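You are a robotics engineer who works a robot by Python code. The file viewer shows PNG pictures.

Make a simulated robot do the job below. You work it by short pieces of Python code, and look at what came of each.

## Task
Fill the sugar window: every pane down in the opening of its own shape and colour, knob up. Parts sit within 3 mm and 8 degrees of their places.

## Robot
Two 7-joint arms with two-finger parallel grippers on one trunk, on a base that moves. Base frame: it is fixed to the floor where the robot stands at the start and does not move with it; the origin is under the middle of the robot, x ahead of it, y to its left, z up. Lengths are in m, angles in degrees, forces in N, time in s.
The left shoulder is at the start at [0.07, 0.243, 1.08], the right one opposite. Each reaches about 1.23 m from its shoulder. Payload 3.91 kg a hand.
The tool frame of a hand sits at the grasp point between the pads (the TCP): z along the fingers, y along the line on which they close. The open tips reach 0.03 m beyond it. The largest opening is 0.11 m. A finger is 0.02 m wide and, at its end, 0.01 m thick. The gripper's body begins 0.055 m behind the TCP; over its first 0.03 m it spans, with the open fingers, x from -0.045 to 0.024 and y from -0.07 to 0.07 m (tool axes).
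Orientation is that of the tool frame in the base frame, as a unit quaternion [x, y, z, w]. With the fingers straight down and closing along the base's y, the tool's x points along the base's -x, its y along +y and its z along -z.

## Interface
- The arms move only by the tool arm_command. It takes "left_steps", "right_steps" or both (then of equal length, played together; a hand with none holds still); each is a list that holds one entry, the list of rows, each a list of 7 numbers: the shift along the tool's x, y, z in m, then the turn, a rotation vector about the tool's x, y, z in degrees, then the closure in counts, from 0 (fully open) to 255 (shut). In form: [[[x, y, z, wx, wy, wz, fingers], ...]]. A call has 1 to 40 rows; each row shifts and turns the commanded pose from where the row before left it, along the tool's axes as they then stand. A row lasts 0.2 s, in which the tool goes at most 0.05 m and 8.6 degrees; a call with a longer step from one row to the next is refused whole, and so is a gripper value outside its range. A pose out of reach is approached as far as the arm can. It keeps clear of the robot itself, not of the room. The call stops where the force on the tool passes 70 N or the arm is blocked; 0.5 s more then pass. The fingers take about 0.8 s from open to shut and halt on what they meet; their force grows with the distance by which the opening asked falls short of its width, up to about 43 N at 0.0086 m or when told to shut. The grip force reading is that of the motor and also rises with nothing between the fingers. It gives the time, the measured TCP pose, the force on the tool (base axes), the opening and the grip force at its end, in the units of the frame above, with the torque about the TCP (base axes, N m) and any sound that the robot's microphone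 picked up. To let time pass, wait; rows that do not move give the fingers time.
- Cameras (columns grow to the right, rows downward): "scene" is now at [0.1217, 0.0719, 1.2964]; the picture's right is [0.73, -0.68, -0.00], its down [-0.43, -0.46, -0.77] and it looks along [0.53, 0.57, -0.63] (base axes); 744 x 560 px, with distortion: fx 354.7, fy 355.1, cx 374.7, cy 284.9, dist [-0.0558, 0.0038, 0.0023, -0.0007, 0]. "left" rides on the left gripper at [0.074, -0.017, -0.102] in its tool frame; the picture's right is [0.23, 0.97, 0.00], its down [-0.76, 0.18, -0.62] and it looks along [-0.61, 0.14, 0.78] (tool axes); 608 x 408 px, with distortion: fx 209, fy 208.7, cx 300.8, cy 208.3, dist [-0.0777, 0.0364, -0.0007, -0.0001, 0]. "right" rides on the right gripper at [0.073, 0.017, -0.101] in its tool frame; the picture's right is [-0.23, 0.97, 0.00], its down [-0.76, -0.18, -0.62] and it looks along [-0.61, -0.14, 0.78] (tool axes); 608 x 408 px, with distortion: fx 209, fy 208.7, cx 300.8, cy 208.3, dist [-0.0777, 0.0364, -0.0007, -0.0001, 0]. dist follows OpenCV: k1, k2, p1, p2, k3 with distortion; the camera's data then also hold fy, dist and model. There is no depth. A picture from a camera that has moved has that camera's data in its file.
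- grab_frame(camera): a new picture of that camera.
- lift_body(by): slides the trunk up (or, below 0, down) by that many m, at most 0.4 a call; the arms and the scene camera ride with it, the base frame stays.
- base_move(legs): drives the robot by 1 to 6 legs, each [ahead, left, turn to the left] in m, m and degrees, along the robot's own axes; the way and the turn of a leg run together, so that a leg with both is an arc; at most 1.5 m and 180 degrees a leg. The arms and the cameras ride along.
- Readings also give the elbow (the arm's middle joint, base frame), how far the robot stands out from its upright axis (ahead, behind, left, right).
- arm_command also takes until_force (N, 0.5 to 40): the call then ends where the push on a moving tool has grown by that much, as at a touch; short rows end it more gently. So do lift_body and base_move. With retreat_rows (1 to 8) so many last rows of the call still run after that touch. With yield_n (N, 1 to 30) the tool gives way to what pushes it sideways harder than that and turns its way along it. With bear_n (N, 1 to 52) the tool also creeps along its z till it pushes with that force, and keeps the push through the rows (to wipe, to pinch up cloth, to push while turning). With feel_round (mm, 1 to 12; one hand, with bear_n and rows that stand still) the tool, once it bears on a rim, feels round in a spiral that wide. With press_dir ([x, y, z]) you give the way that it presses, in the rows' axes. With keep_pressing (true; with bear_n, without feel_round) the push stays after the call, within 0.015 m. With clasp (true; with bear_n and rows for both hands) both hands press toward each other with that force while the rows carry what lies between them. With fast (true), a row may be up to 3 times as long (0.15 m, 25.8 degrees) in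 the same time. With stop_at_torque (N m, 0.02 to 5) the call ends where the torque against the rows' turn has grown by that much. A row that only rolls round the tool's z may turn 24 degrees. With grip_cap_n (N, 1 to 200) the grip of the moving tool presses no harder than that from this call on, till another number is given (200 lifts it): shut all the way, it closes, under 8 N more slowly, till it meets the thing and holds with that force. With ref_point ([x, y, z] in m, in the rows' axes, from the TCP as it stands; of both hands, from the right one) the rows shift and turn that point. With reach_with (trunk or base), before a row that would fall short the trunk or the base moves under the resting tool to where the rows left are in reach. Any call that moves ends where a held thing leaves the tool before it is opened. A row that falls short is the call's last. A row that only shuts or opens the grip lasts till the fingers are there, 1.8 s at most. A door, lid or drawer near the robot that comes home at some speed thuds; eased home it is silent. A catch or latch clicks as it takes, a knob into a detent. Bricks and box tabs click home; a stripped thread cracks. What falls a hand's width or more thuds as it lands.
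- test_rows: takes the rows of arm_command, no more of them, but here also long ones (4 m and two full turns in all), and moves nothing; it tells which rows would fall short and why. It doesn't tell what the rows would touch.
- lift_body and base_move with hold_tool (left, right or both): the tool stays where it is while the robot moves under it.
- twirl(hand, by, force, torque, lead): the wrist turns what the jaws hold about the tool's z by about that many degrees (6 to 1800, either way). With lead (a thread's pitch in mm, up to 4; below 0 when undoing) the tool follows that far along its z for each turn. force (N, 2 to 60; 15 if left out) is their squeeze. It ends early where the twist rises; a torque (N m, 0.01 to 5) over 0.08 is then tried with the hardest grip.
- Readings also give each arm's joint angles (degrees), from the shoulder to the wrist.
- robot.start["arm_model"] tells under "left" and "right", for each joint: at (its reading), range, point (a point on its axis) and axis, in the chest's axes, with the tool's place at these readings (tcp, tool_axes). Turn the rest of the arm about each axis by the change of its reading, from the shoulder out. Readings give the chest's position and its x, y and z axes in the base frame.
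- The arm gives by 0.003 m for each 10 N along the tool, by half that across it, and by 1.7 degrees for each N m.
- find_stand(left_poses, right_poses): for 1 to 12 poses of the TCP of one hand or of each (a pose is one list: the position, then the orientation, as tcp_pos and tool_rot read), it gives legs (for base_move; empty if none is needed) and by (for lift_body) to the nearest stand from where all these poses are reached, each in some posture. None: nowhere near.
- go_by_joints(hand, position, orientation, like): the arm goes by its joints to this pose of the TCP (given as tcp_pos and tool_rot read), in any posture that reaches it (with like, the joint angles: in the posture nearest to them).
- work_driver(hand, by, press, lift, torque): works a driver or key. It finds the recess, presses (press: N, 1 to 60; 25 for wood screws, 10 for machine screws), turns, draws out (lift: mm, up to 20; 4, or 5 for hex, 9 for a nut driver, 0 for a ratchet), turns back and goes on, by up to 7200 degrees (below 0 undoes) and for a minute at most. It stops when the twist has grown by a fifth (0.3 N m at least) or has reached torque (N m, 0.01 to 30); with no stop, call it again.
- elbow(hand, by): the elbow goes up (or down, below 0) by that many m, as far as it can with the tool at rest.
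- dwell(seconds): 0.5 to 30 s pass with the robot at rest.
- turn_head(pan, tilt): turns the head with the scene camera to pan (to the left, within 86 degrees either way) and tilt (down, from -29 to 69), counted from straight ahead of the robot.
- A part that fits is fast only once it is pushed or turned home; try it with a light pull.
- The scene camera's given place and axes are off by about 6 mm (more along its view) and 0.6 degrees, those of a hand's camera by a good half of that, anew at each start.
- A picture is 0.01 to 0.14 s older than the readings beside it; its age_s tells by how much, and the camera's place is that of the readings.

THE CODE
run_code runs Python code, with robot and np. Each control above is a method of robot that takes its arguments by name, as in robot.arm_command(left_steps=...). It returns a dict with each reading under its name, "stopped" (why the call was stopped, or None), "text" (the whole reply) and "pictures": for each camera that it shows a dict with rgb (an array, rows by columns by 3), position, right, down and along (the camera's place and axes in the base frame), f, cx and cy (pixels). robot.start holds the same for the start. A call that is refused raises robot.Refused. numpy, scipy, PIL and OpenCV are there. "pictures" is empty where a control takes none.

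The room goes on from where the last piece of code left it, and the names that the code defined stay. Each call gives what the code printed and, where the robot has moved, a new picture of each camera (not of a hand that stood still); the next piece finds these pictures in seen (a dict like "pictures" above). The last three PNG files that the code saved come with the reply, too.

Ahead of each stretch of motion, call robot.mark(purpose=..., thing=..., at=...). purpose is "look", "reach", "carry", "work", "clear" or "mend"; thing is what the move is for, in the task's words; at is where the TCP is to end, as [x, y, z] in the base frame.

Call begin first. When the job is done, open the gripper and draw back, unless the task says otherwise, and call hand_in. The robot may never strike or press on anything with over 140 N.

Request:
begin()

```text
The code runs in /workdir/runs/start0.
clock: 0.0
left_tcp_pos: [0.5593, 0.7254, 1.2037]
left_tool_rot: [0.0, 1.0, -0.001, 0.0]
left_force: [-0.9, 0.8, 0.2]
left_wrist_torque: [-0.01, 0.01, -0.01]
left_opening: 0.11
left_grip_force: 0.1
left_joint angles: [11.7, 107.8, 6.6, 96.6, 110.0, -105.4, 8.5]
left_elbow: [0.0719, 0.7576, 1.2571]
right_tcp_pos: [0.6376, 0.068, 1.2259]
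right_tool_rot: [-0.001, 1.0, -0.001, 0.0]
right_force: [-0.7, -0.2, 0.8]
right_wrist_torque: [0.01, -0.06, -0.01]
right_opening: 0.1099
right_grip_force: 0.1
right_joint angles: [101.2, 18.6, -65.0, 100.8, -73.1, 115.2, -91.7]
right_elbow: [0.5805, -0.3837, 1.1974]
trunk travel left (down, up): [-0.525, 0.415]
robot x, y, heading: [-0.0036, 0.0009, -0.1]
stands out: [0.702, 0.27, 0.843, 0.462]
chest position: [0.0095, 0.0055, 1.0794]
chest axes: [[1.0, 0.0, -0.0076], [0.0, 1.0, -0.0045], [0.0076, 0.0045, 1.0]]
head pan, tilt: [46.9, 38.8]
at 0 s; pictures: scene, right, left
```

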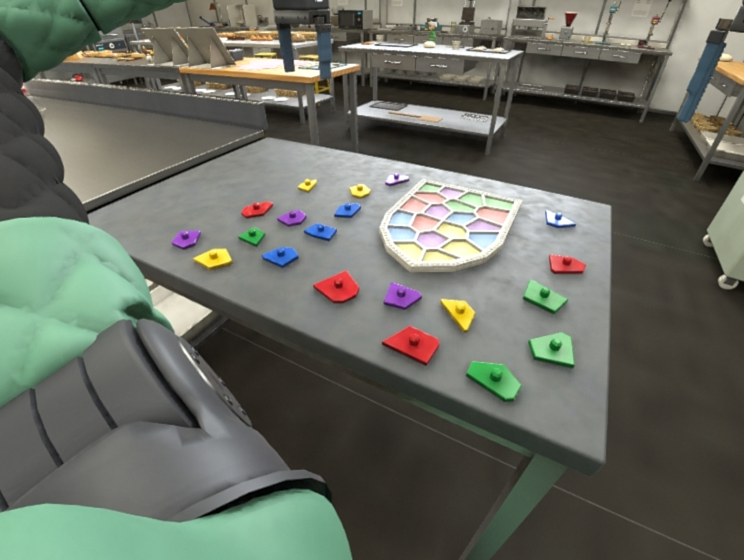

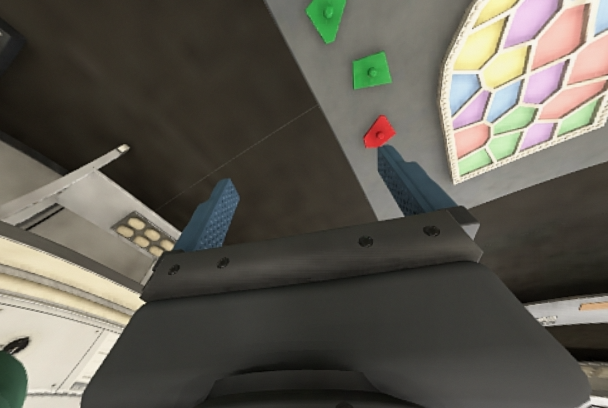

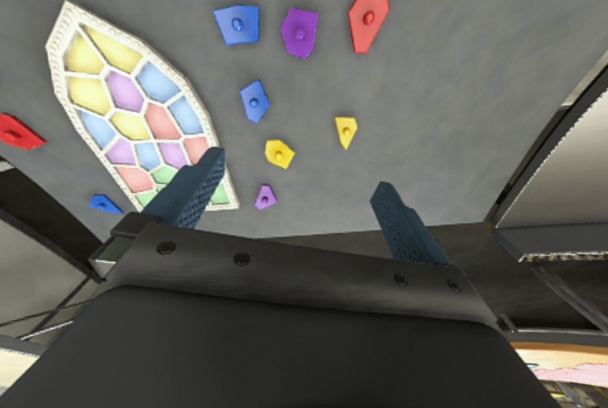

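```python
import cv2, json, os
from PIL import Image
print(robot.start.keys())
for k,v in robot.start['pictures'].items():
    print(k, {a:(b if a!='rgb' else b.shape) for a,b in v.items()})
print(robot.start['arm_model'])
print(os.getcwd(), os.listdir('.'))
P0=robot.start['pictures']
im=P0['scene']['rgb']
Image.fromarray(im[130:430,140:640]).resize((2000,1200),Image.LANCZOS).save('a.png')
Image.fromarray(P0['left']['rgb']).resize((1824,1224),Image.LANCZOS).save('b.png')
Image.fromarray(P0['right']['rgb']).resize((1824,1224),Image.LANCZOS).save('c.png')
```

```text
dict_keys(['stopped', 'text', 'clock', 'left_tcp_pos', 'left_tool_rot', 'left_force', 'left_wrist_torque', 'left_opening', 'left_grip_force', 'left_joint angles', 'left_elbow', 'right_tcp_pos', 'right_tool_rot', 'right_force', 'right_wrist_torque', 'right_opening', 'right_grip_force', 'right_joint angles', 'right_elbow', 'trunk travel left (down, up)', 'robot x, y, heading', 'stands out', 'chest position', 'chest axes', 'head pan, tilt', 'pictures', 'arm_model'])
scene {'position': array([0.1217, 0.0719, 1.2964]), 'right': array([ 0.7303, -0.6831, -0.0025]), 'down': array([-0.4337, -0.4609, -0.7743]), 'along': array([ 0.5278,  0.5665, -0.6328]), 'f': 354.7, 'cx': 374.7, 'cy': 284.9, 'fy': 355.1, 'dist': array([-0.0558,  0.0038,  0.0023, -0.0007,  0.    ]), 'model': 'radial', 'age_s': 0.023, 'rgb': (560, 744, 3)}
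right {'position': array([0.5646, 0.086 , 1.3261]), 'right': array([ 0.2282,  0.9736, -0.001 ]), 'down': array([ 0.7616, -0.1779,  0.6232]), 'along': array([ 0.6065, -0.143 , -0.7821]), 'f': 209.0, 'cx': 300.8, 'cy': 208.3, 'fy': 208.7, 'dist': array([-0.0777,  0.0364, -0.0007, -0.0001,  0.    ]), 'model': 'radial', 'age_s': 0.032, 'rgb': (408, 608, 3)}
left {'position': array([0.4844, 0.7077, 1.305 ]), 'right': array([-2.263e-01,  9.741e-01,  4.000e-04]), 'down': array([0.7625, 0.177 , 0.6222]), 'along': array([ 0.606 ,  0.141 , -0.7828]), 'f': 209.0, 'cx': 300.8, 'cy': 208.3, 'fy': 208.7, 'dist': array([-0.0777,  0.0364, -0.0007, -0.0001,  0.    ]), 'model': 'radial', 'age_s': 0.046, 'rgb': (408, 608, 3)}
{'left': {'at': [11.72, 107.83, 6.58, 96.57, 109.95, -105.44, 8.48], 'range': [[-66.0, 170.0], [-23.0, 147.0], [-147.0, 147.0], [2.0, 144.0], [-164.0, 164.0], [-115.0, 115.0], [-172.0, 172.0]], 'point': [[0.0618, 0.151, 0.0019], [0.0618, 0.2376, 0.0023], [0.0513, 0.3918, 0.0516], [0.0621, 0.7503, 0.1782], [0.2154, 0.7621, 0.2353], [0.5376, 0.7129, 0.3299], [0.5384, 0.7133, 0.2749]], 'axis': [[0.0, -1.0, -0.0045], [0.9776, -0.0009, 0.2105], [0.0645, -0.9506, -0.3037], [0.3111, 0.3083, -0.899], [-0.9494, 0.145, -0.2788], [-0.1479, -0.9889, -0.0108], [-0.0145, -0.0087, 0.9999]], 'slides': [False, False, False, False, False, False, False], 'tcp': [0.5404, 0.7145, 0.14], 'tool_axes': [[-0.9999, 0.0006, -0.0145], [0.0005, 1.0, 0.0087], [0.0145, 0.0087, -0.9999]]}, 'right': {'at': [101.22, 18.56, -64.97, 100.77, -73.09, 115.17, -91.65], 'range': [[-66.0, 170.0], [-23.0, 147.0], [-147.0, 147.0], [2.0, 144.0], [-164.0, 164.0], [-115.0, 115.0], [-172.0, 172.0]], 'point': [[0.0618, -0.1608, 0.0005], [0.0618, -0.2474, 0.0001], [0.2124, -0.2992, 0.0309], [0.5712, -0.3882, 0.1206],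 [0.6096, -0.2499, 0.1999], [0.6164, 0.0561, 0.3468], [0.6172, 0.0565, 0.2918]], 'axis': [[0.0, -1.0, -0.0045], [0.2021, 0.0044, -0.9794], [0.9284, -0.3192, 0.1901], [-0.315, -0.405, 0.8584], [0.02, 0.9014, 0.4326], [-0.9995, 0.029, -0.0142], [0.0144, 0.0078, -0.9999]], 'slides': [False, False, False, False, False, False, False], 'tcp': [0.6191, 0.0576, 0.1568], 'tool_axes': [[-0.9999, 0.0001, -0.0144], [0.0, 1.0, 0.0078], [0.0144, 0.0078, -0.9999]]}}
/workdir/runs/start0 ['now.json', '.link', '.new', '.mark', '.shown', 'printed.txt', 'pics']
at 0 s; pictures: a.png, b.png, c.png
```

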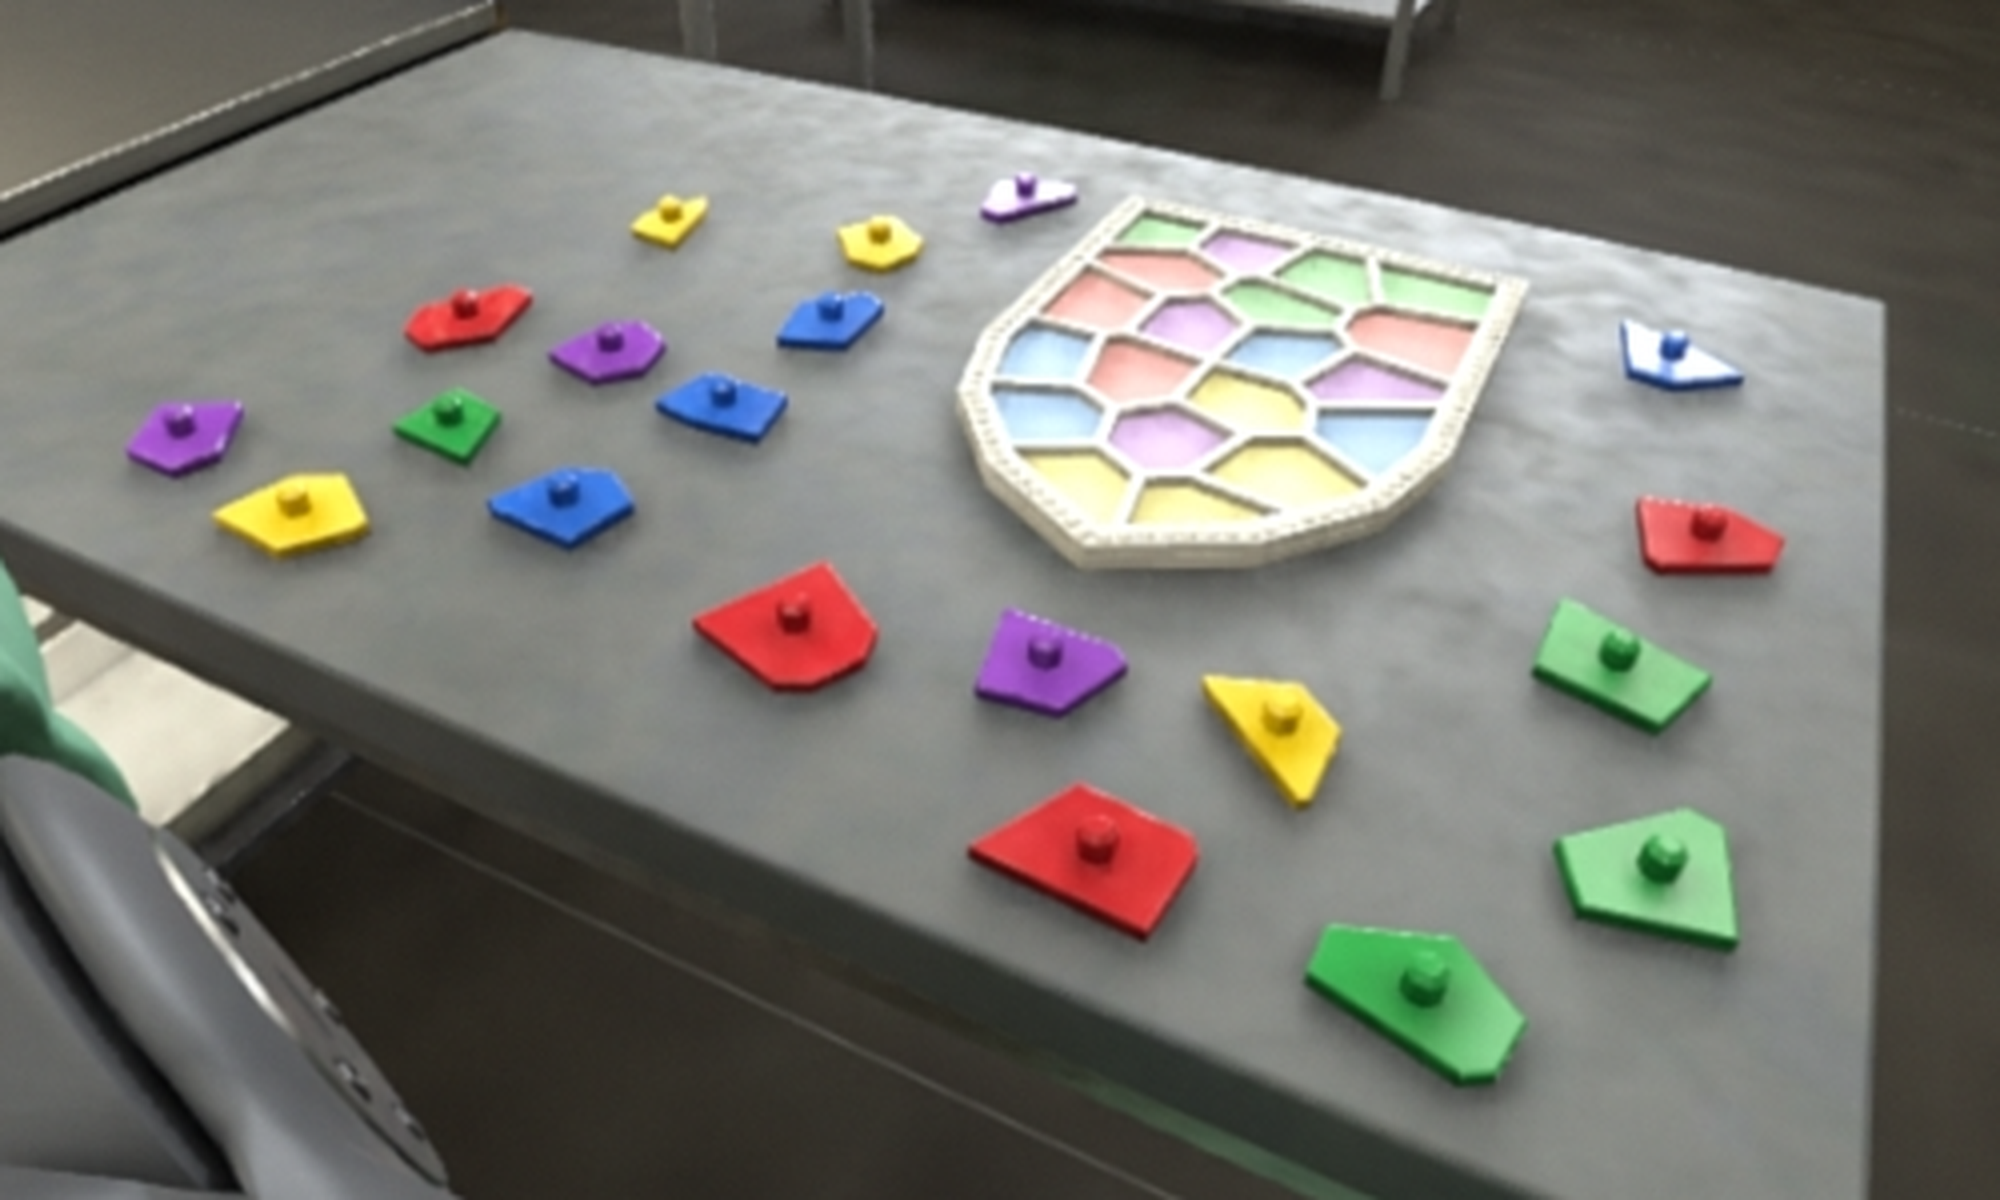

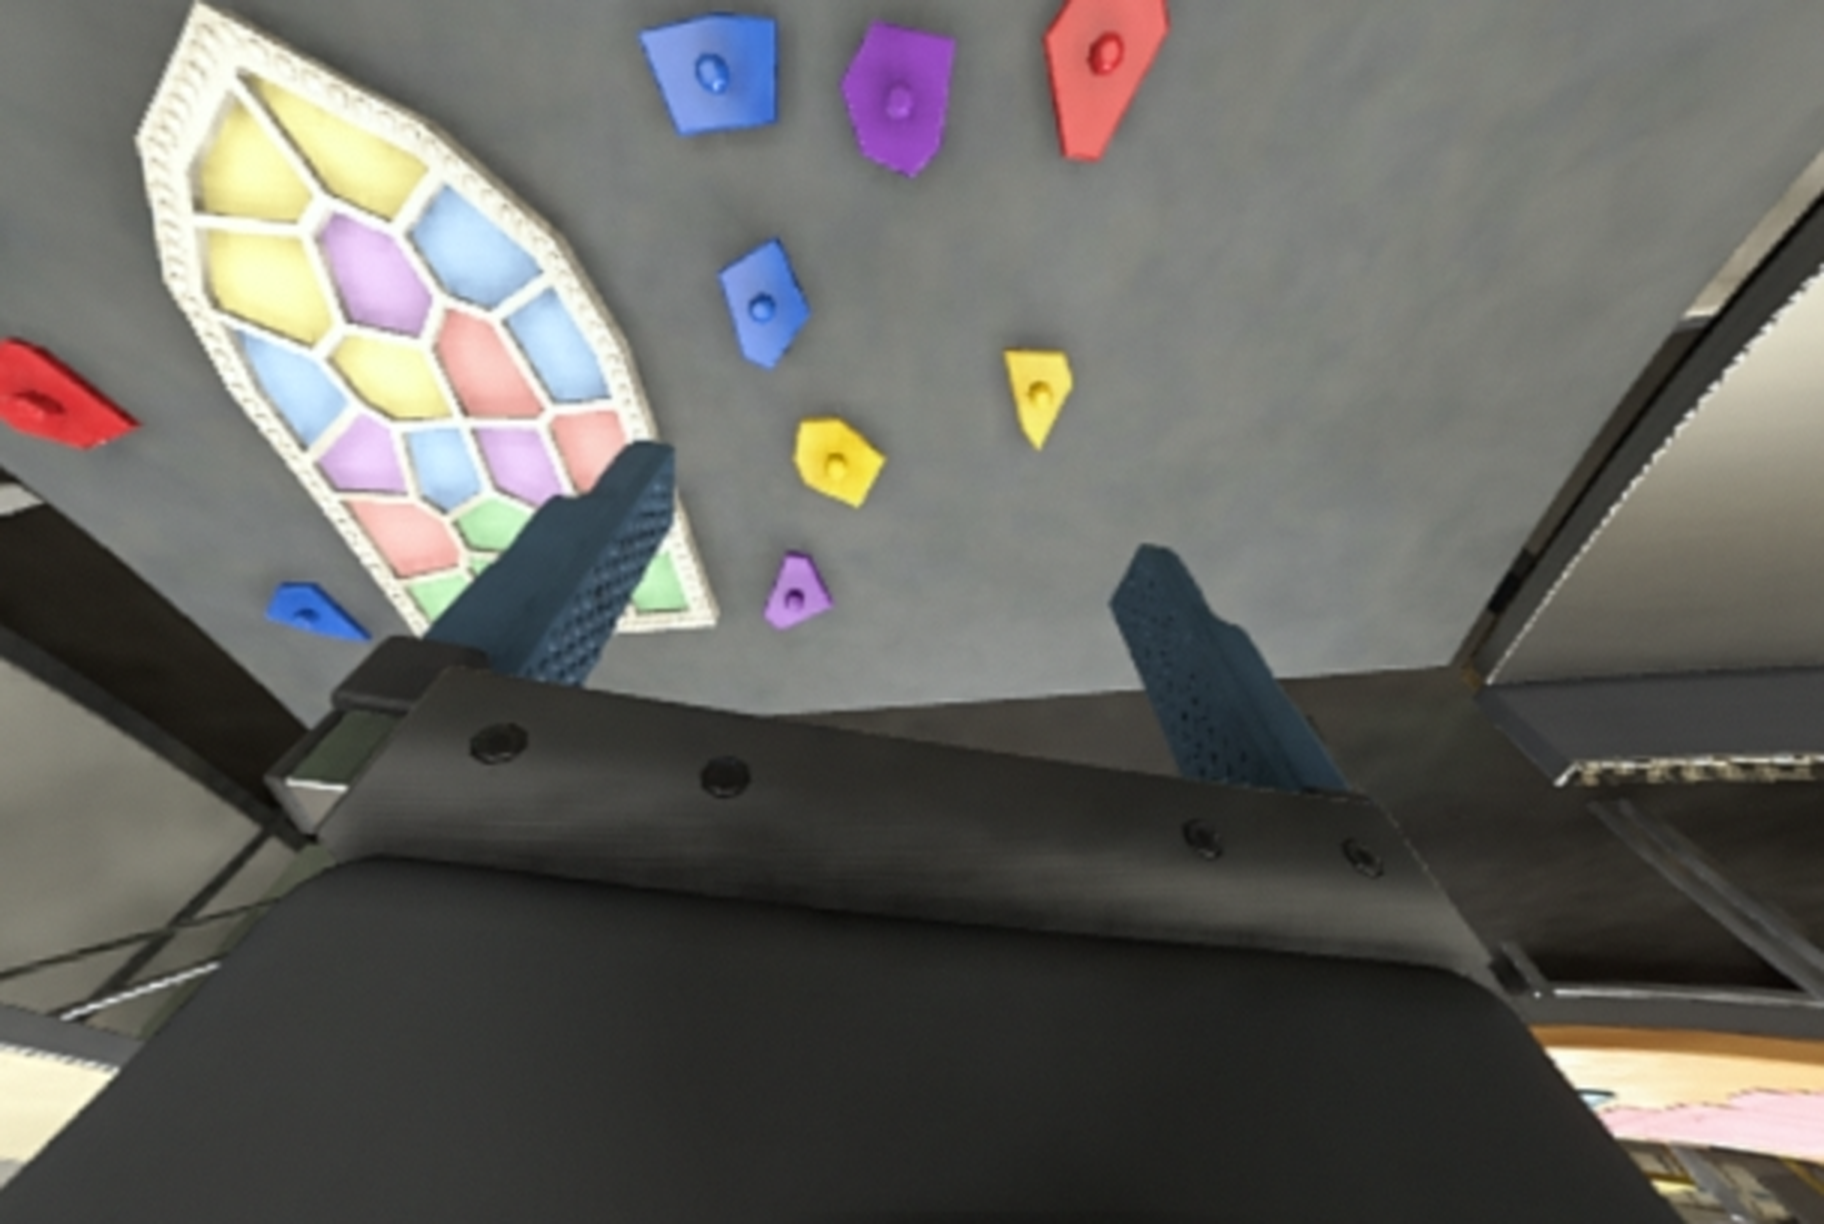

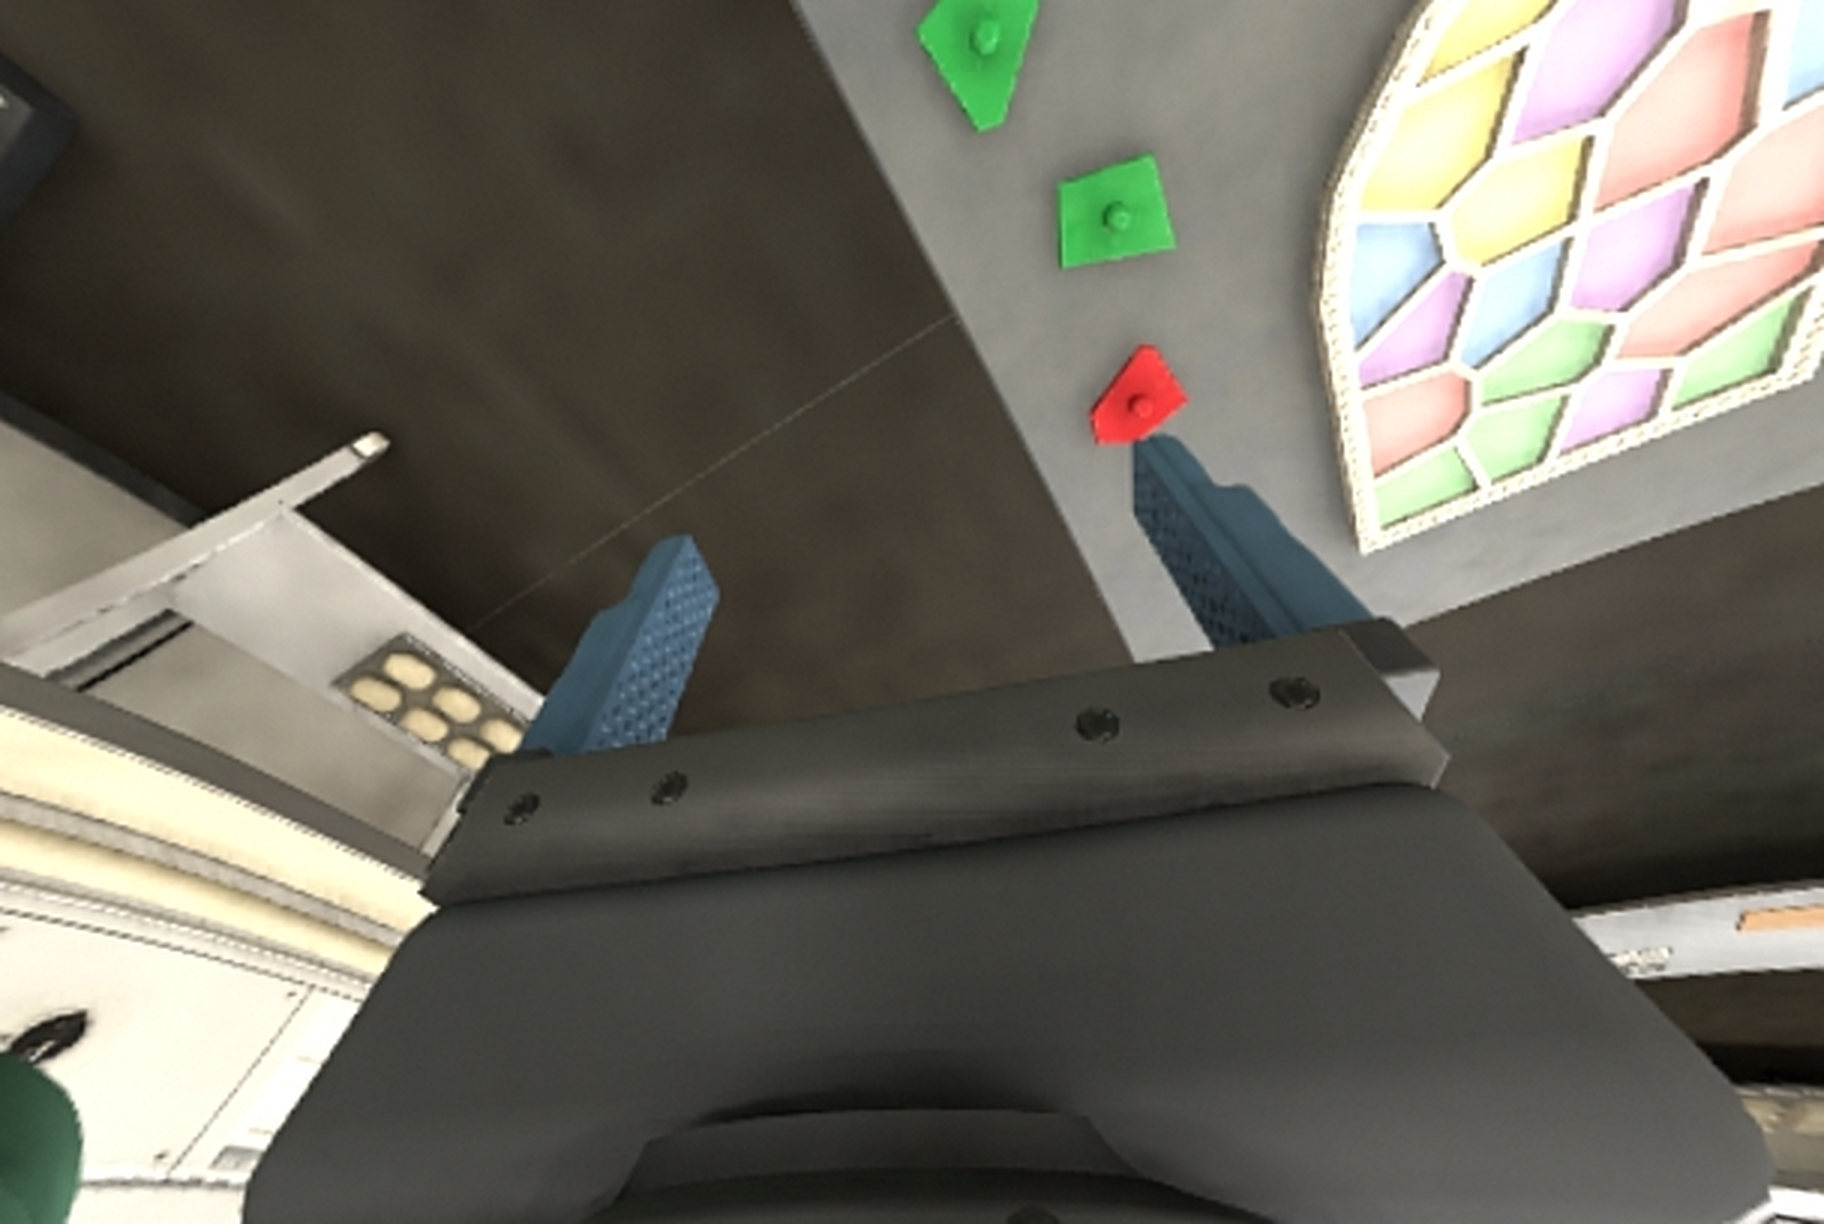

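```python
from scipy.spatial.transform import Rotation as Rot
from scipy.optimize import least_squares
def camR(c): return np.array([c['right'],c['down'],c['along']],float)
def Kof(c): return np.array([[c['f'],0,c['cx']],[0,c['fy'],c['cy']],[0,0,1.]])
def proj(c,X):
    X=np.asarray(X,float); sh=X.shape[:-1]
    p=(X.reshape(-1,3)-c['position'])@camR(c).T
    x=p[:,0]/p[:,2]; y=p[:,1]/p[:,2]
    k1,k2,p1,p2,k3=c['dist']; r2=x*x+y*y
    d=1+k1*r2+k2*r2*r2+k3*r2**3
    xd=x*d+2*p1*x*y+p2*(r2+2*x*x); yd=y*d+p1*(r2+2*y*y)+2*p2*x*y
    uv=np.stack([c['f']*xd+c['cx'],c['fy']*yd+c['cy']],-1)
    uv[p[:,2]<=0.005]=-1e4
    return uv.reshape(sh+(2,))
def rays(c,uv):
    uv=np.asarray(uv,float).reshape(-1,1,2)
    n=cv2.undistortPointsIter(uv,Kof(c),np.array(c['dist'],float),None,None,(cv2.TERM_CRITERIA_COUNT|cv2.TERM_CRITERIA_EPS,60,1e-10)).reshape(-1,2)
    d=np.c_[n,np.ones(len(n))]@camR(c)
    return d/np.linalg.norm(d,axis=1,keepdims=True)
def onz(c,uv,z):
    d=rays(c,uv); t=(z-c['position'][2])/d[:,2]
    return c['position']+d*t[:,None]
def tri(obs):
    A=np.zeros((3,3));b=np.zeros(3)
    for c,uv in obs:
        d=rays(c,uv)[0];M=np.eye(3)-np.outer(d,d);A+=M;b+=M@c['position']
    X=np.linalg.solve(A,b)
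    return X,[np.round(proj(c,X)-uv,1) for c,uv in obs]
S=lambda x,y:np.array([140+(x+.5)/4-.5,130+(y+.5)/4-.5])
H=lambda x,y:np.array([(x+.5)/3-.5,(y+.5)/3-.5])
sc,lc,rc=P0['scene'],P0['left'],P0['right']
for nm,o in dict(
 blueknob=[(sc,S(830,302)),(lc,H(762,308))],
 yknob=[(sc,S(880,226)),(lc,H(836,464))],
 y2=[(sc,S(670,205)),(lc,H(1040,393))],
 pknob=[(sc,S(1025,180)),(lc,H(795,597))],
 redknob=[(sc,S(1710,515)),(lc,H(30,403)),(rc,H(1140,405))],
 gknob=[(sc,S(1622,643)),(rc,H(1116,214))],
 corner=[(sc,S(1528,280)),(rc,H(1366,552))],
 cornerL=[(sc,S(1134,199)),(lc,H(716,624))],
 tip=[(sc,S(1082,545)),(lc,H(198,5))],
 tabc=[(sc,S(510,30)),(lc,H(1455,665))],
 ).items(): print(nm,tri(o))
def ortho(c,z,x0,x1,y0,y1,res=0.0005,interp=cv2.INTER_CUBIC):
    # picture up = +x, picture left = +y
    xs=np.arange(x1,x0,-res); ys=np.arange(y1,y0,-res)
    X,Y=np.meshgrid(xs,ys,indexing='ij')
    uv=proj(c,np.stack([X,Y,np.full_like(X,z)],-1)).astype(np.float32)
    return cv2.remap(c['rgb'],uv[...,0],uv[...,1],interp)
```

```text
blueknob (array([0.57378929, 0.64829666, 0.93183573]), [array([-0.3,  0.1]), array([-0.3,  0.3])])
yknob (array([0.6564825 , 0.70247524, 0.93421962]), [array([-0.9,  0.4]), array([-0.9,  1. ])])
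y2 (array([0.58070196, 0.81247006, 0.93797314]), [array([ 0.3, -0.1]), array([ 0.3, -0.3])])
pknob (array([0.76804343, 0.68906262, 0.93494091]), [array([-1.5,  1.1]), array([-1.3,  1.8])])
redknob (array([0.73613703, 0.21151297, 0.92225215]), [array([0.3, 4.4]), array([-4.4,  0.8]), array([3.6, 0.6])])
gknob (array([0.62020594, 0.19606484, 0.92850485]), [array([2.5, 1.8]), array([ 3. , -0.9])])
corner (array([0.88253183, 0.38124448, 0.93272104]), [array([2.5, 2.7]), array([4.5, 0.1])])
cornerL (array([0.81284709, 0.63210494, 0.9269097 ]), [array([-1.2,  1. ]), array([-1. ,  1.4])])
tip (array([0.51451359, 0.40131754, 0.92381071]), [array([-0.1,  0.1]), array([-0.2,  0.2])])
tabc (array([0.70792923, 1.23644762, 0.9314753 ]), [array([1., 0.]), array([ 1.5, -0.6])])
at 0 s; pictures: none, as the robot has not moved
```

```python
for k in ['scene','left','right']:
    o=ortho(P0[k],0.917,0.25,0.95,0.0,1.0,0.0005)
    Image.fromarray(o).save(f'o_{k}.png')
```

```text
at 0 s; pictures: o_scene.png, o_left.png, o_right.png
```

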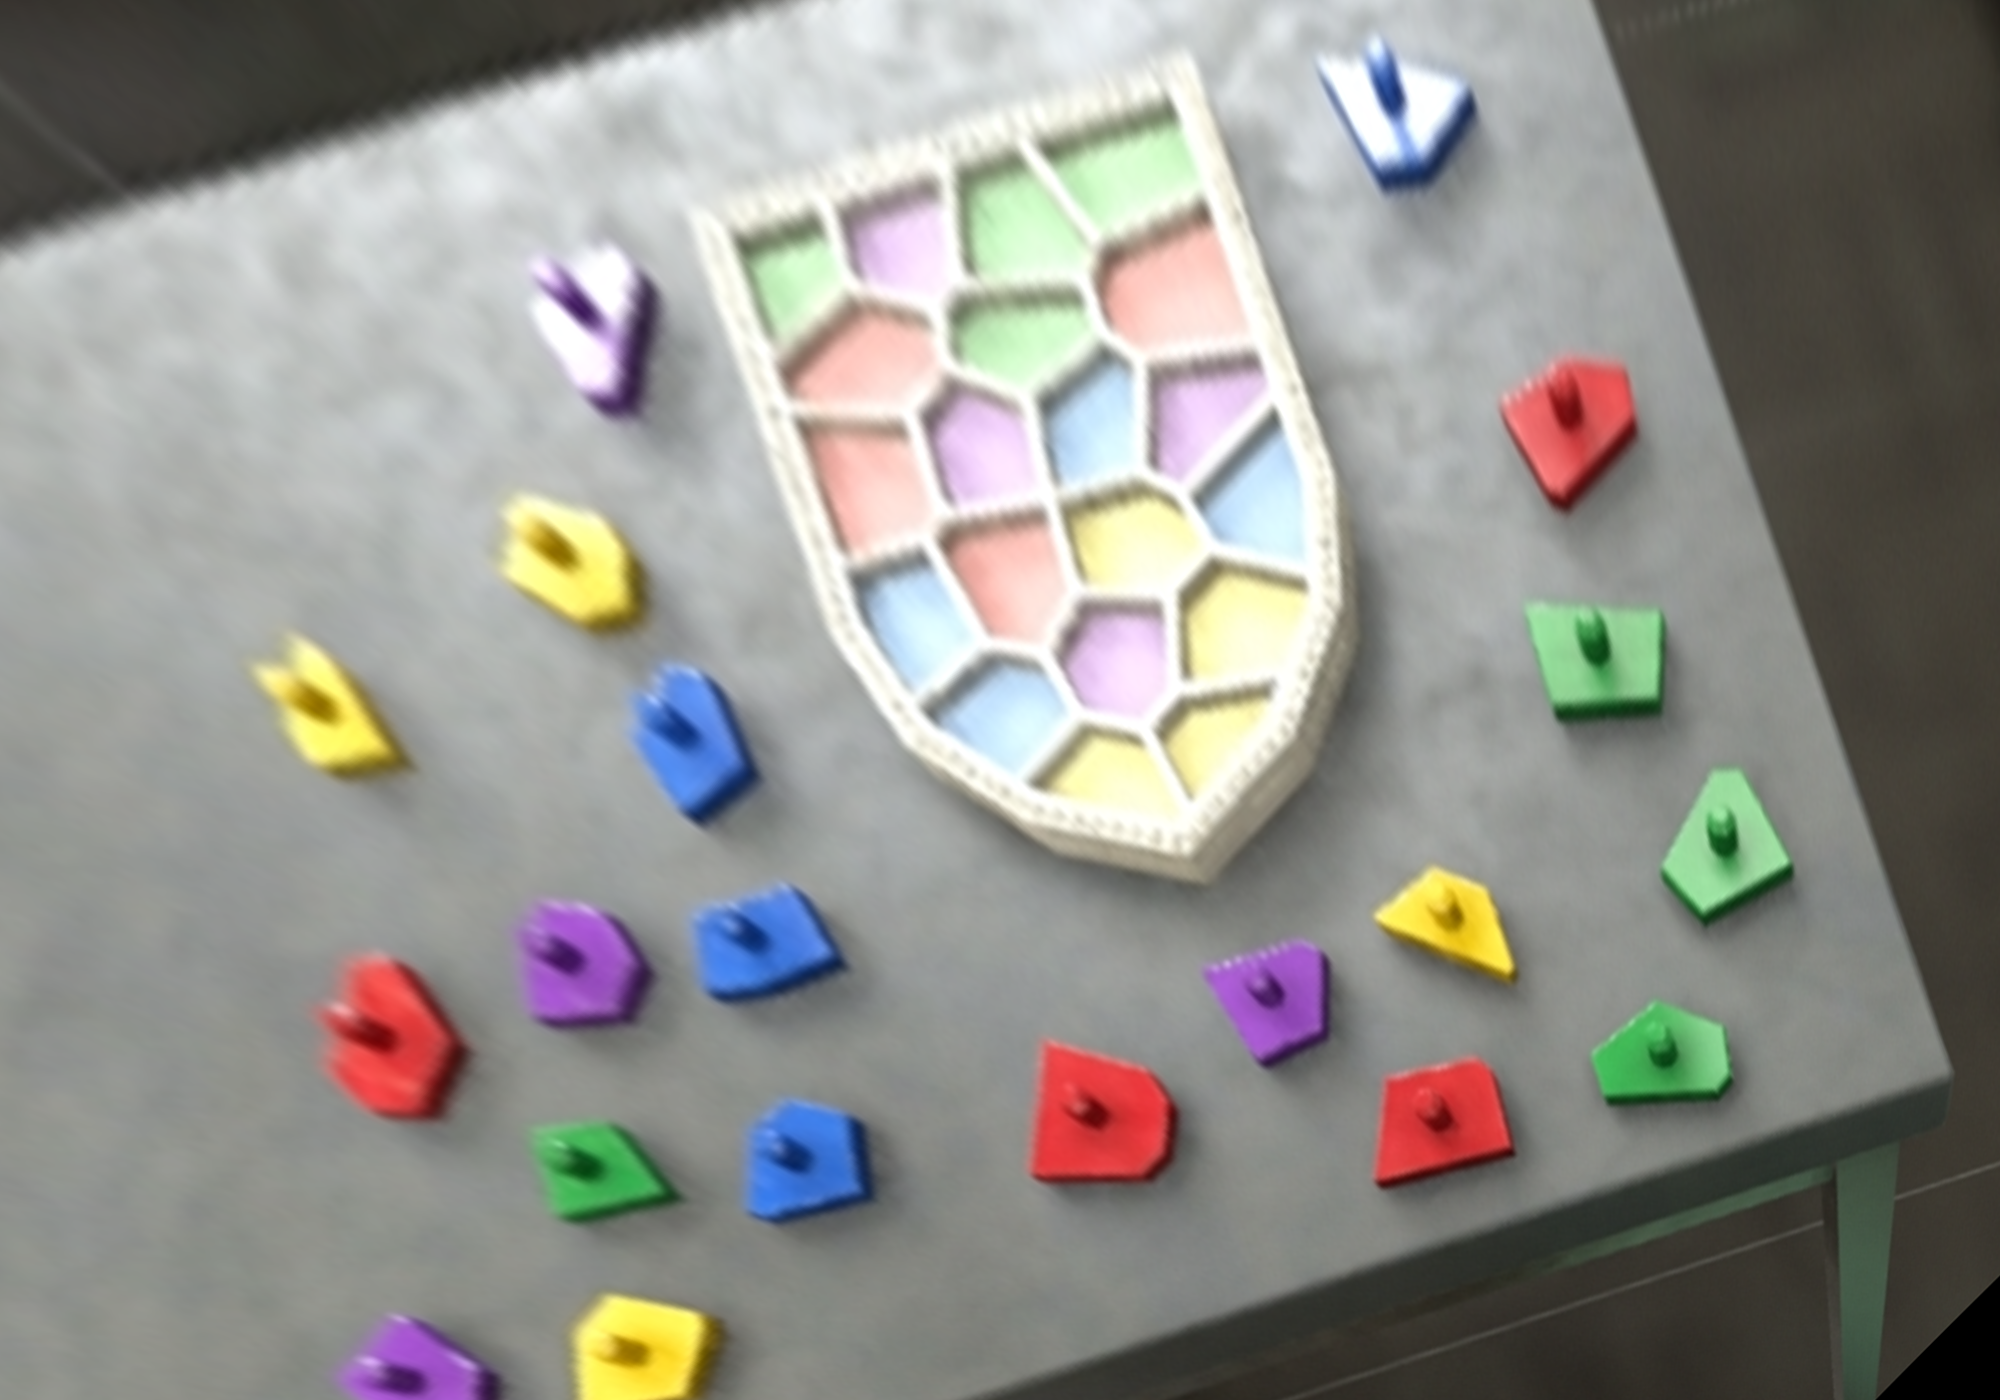

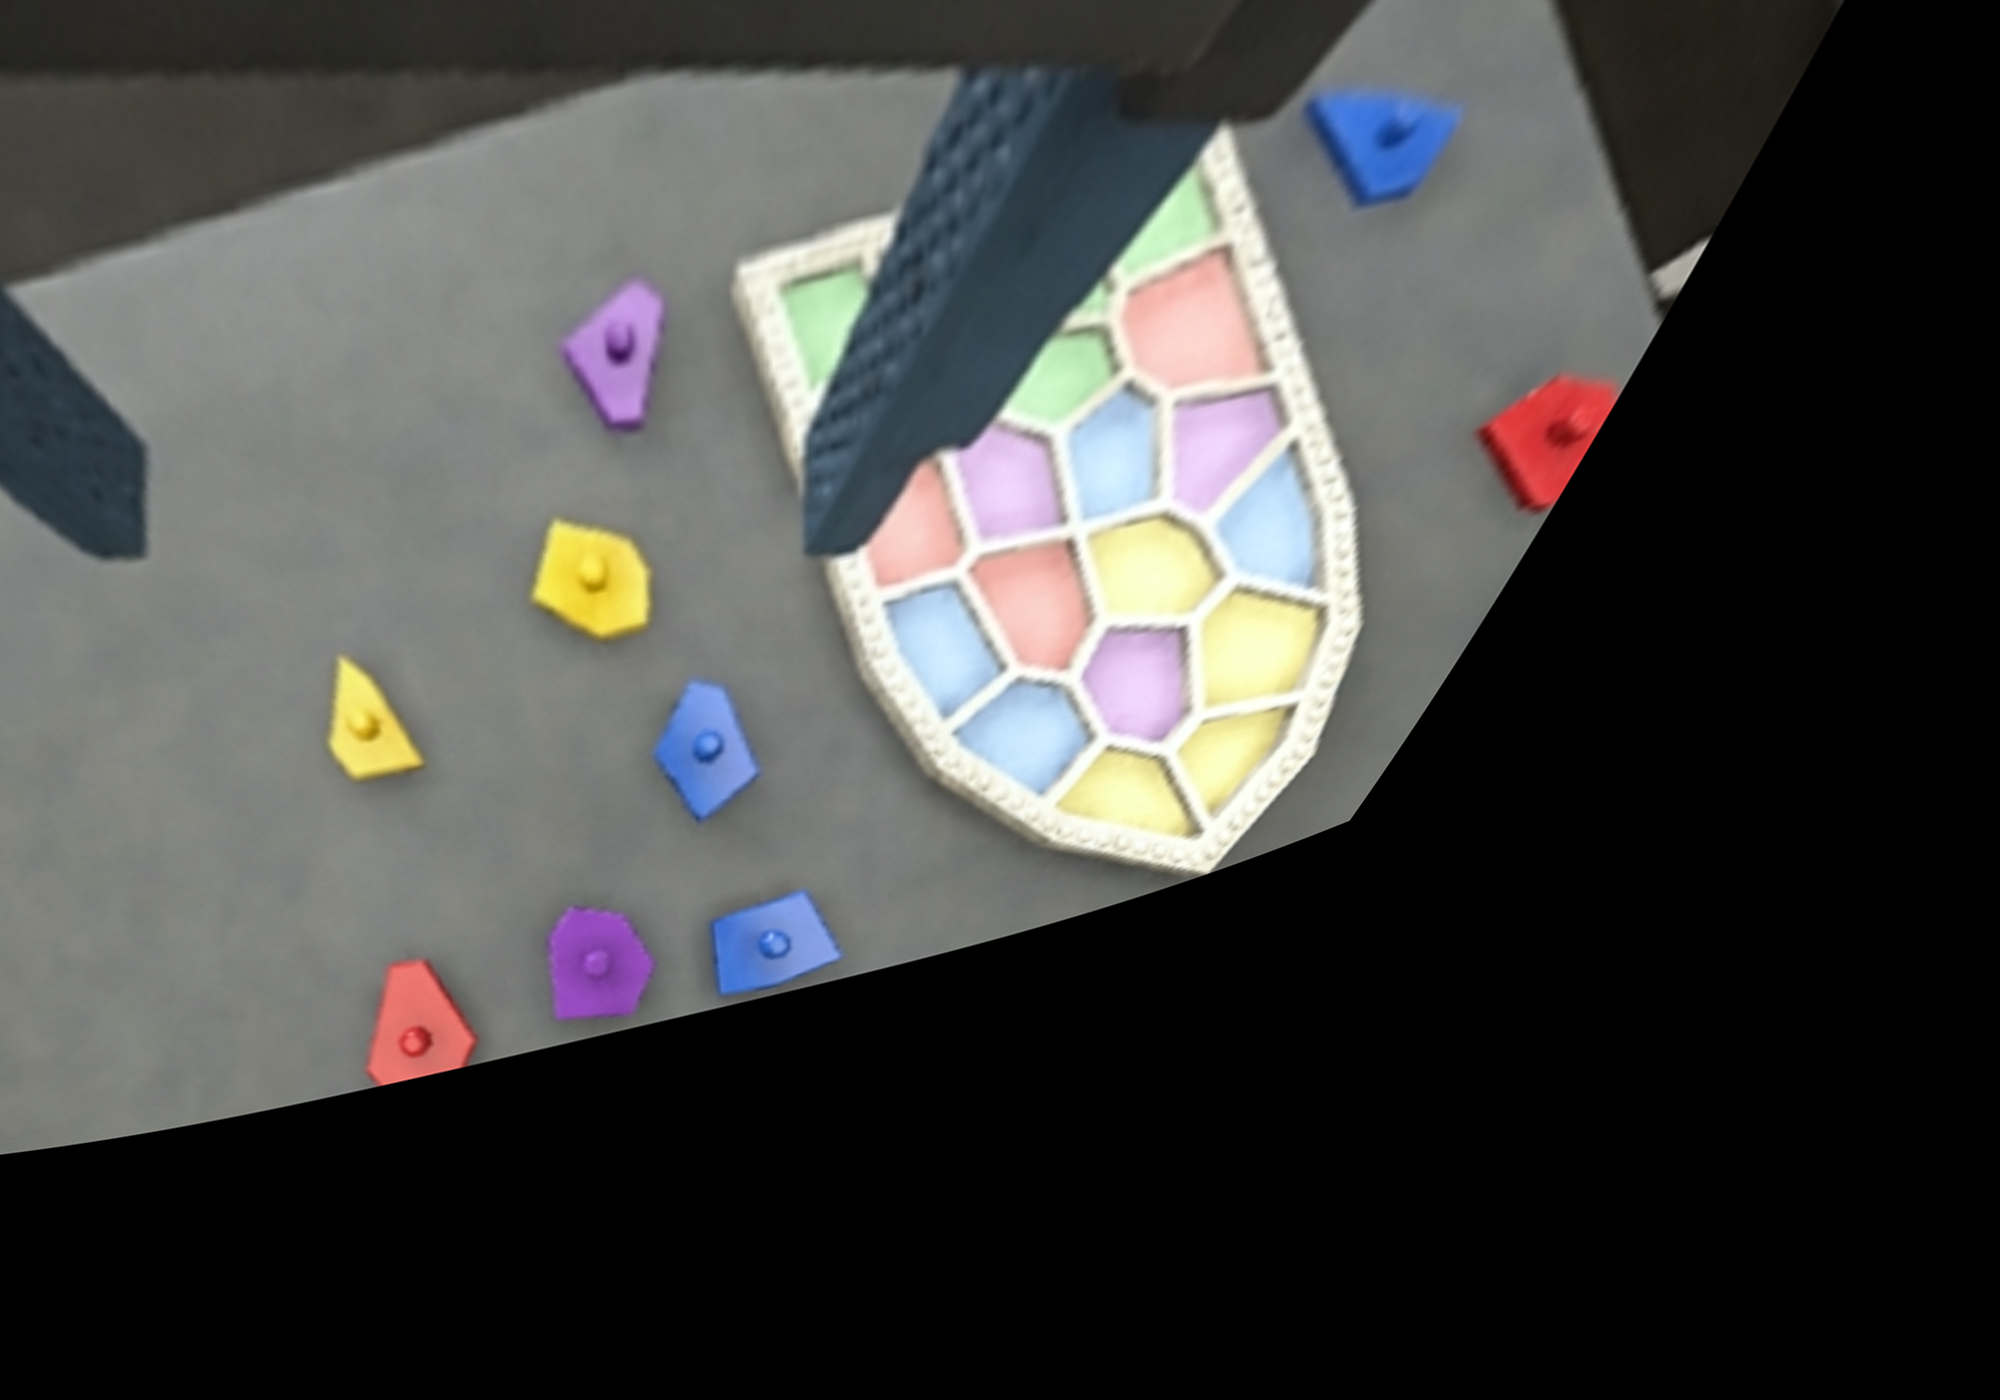

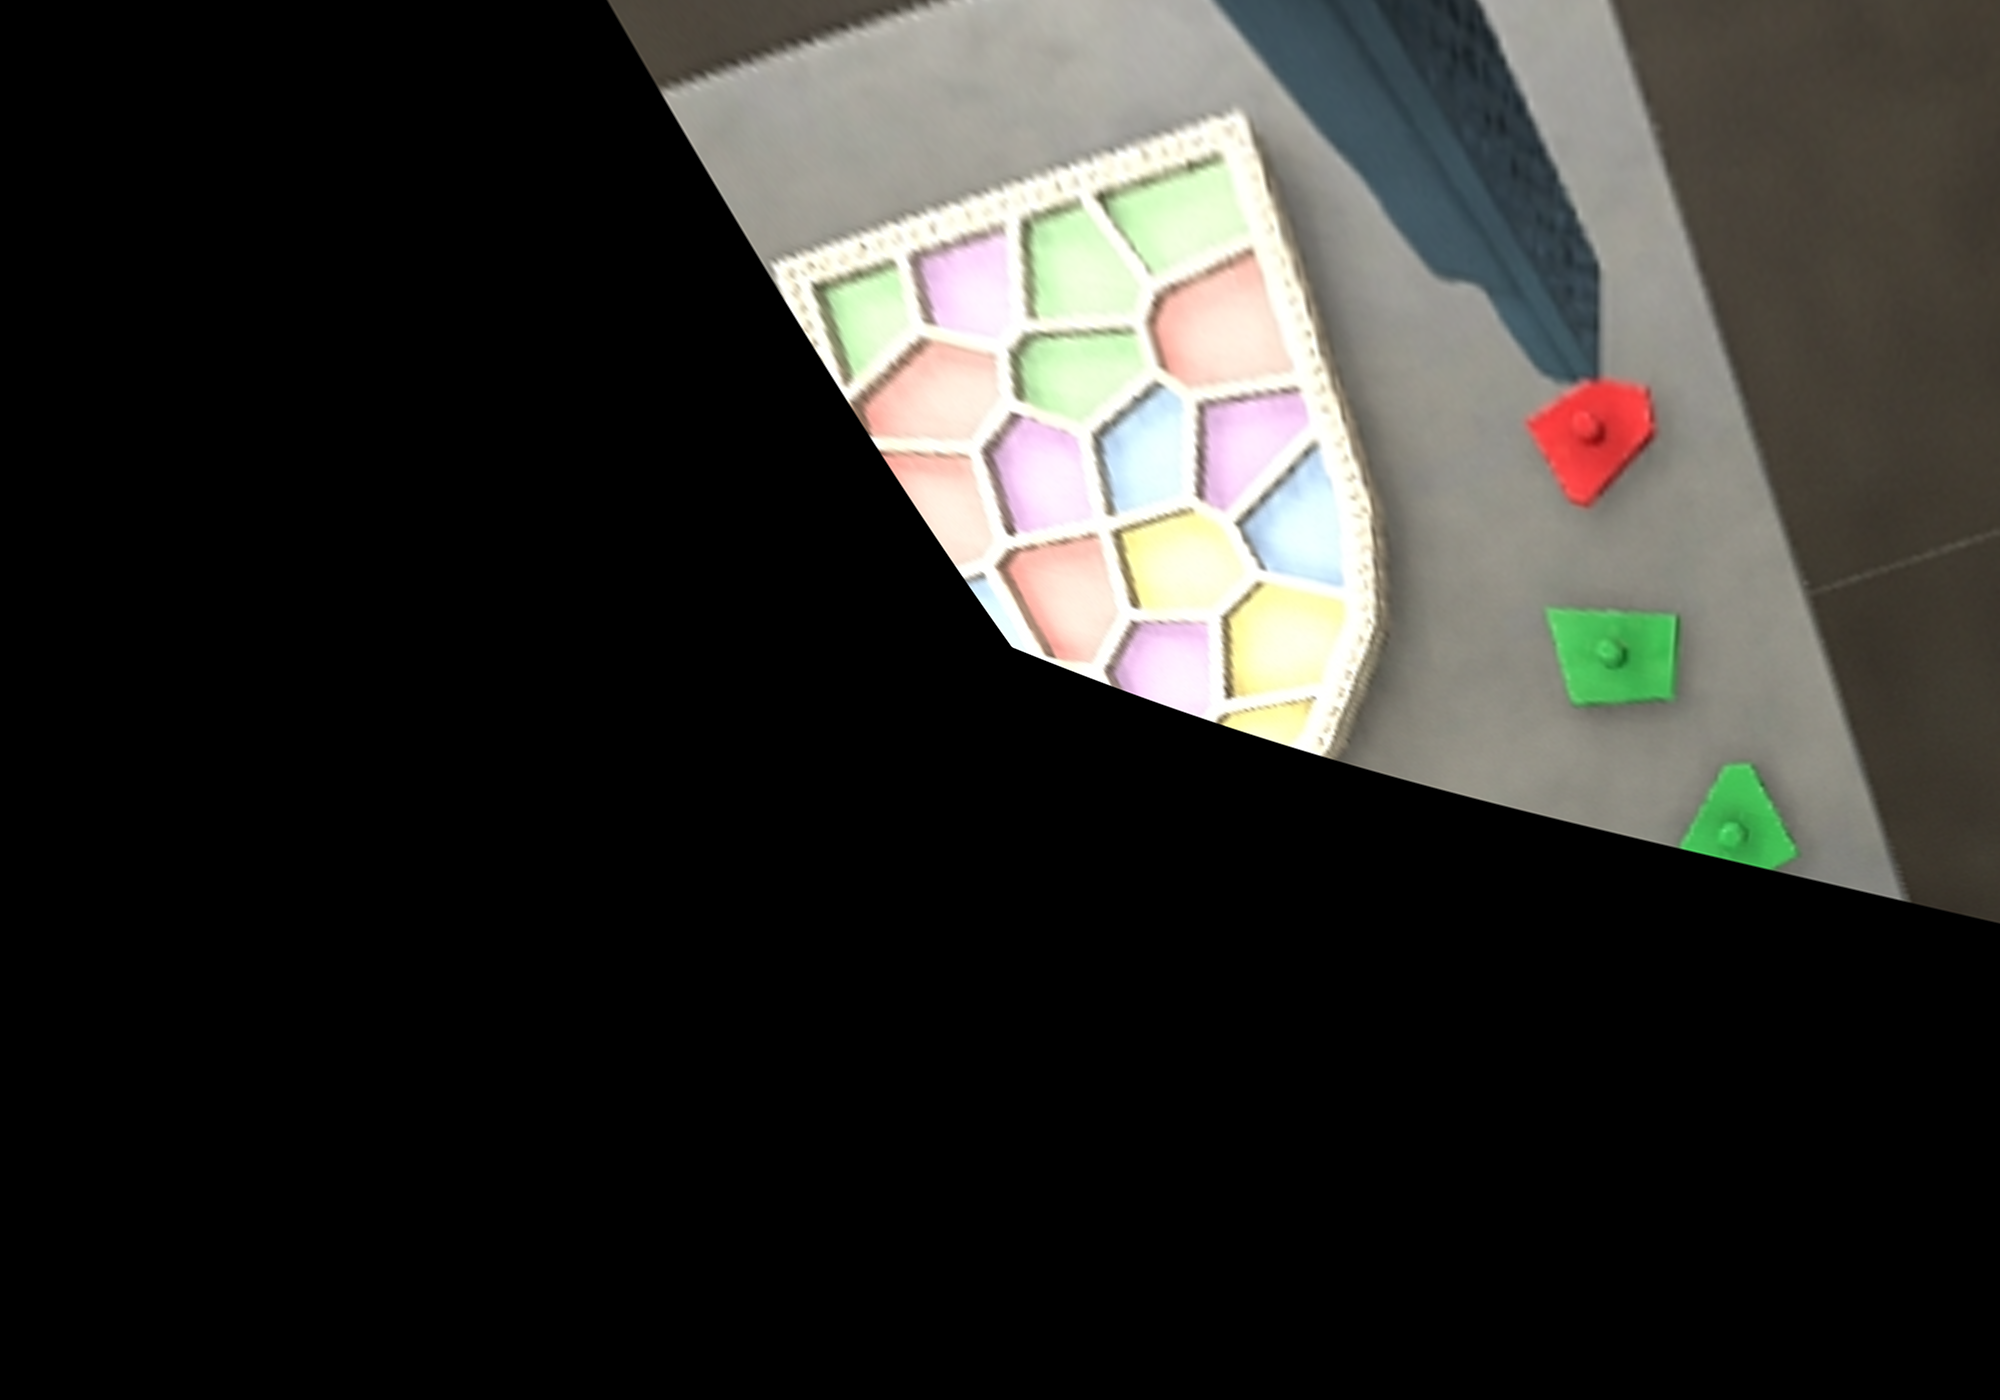

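```python
import time, datetime
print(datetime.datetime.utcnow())
g=robot.grab_frame(camera='left')
print(g.keys()); print(g['text'])
def grab(cam,n=4):
    fr=[robot.grab_frame(camera=cam)['pictures'][cam] for i in range(n)]
    c=dict(fr[-1]); st=np.array([f['rgb'] for f in fr],np.float32)
    c['rgbf']=st.mean(0); c['rgb']=np.clip(c['rgbf']+.5,0,255).astype(np.uint8); c['sd']=float(st.std(0).mean())
    return c
V0={k:grab(k,6) for k in ['scene','left','right']}
for k in V0: print(k,V0[k]['sd'],V0[k]['position'],P0[k]['position'],V0[k]['along'])
for k in ['scene','left','right']:
    o=ortho(V0[k],0.926,0.49,0.91,0.30,0.66,0.0003)
    Image.fromarray(o).save(f'o_{k}.png')
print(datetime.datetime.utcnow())
```

```text
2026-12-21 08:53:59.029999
dict_keys(['stopped', 'text', 'taken', 'pictures'])
taken
scene 0.6828552484512329 [0.1217 0.0719 1.2964] [0.1217 0.0719 1.2964] [ 0.5278  0.5665 -0.6328]
left 3.7896242141723633 [0.4844 0.7077 1.305 ] [0.4844 0.7077 1.305 ] [ 0.606   0.141  -0.7828]
right 3.0440585613250732 [0.5646 0.086  1.3261] [0.5646 0.086  1.3261] [ 0.6065 -0.143  -0.7821]
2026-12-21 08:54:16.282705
at 0 s; pictures: o_scene.png, o_left.png, o_right.png
```

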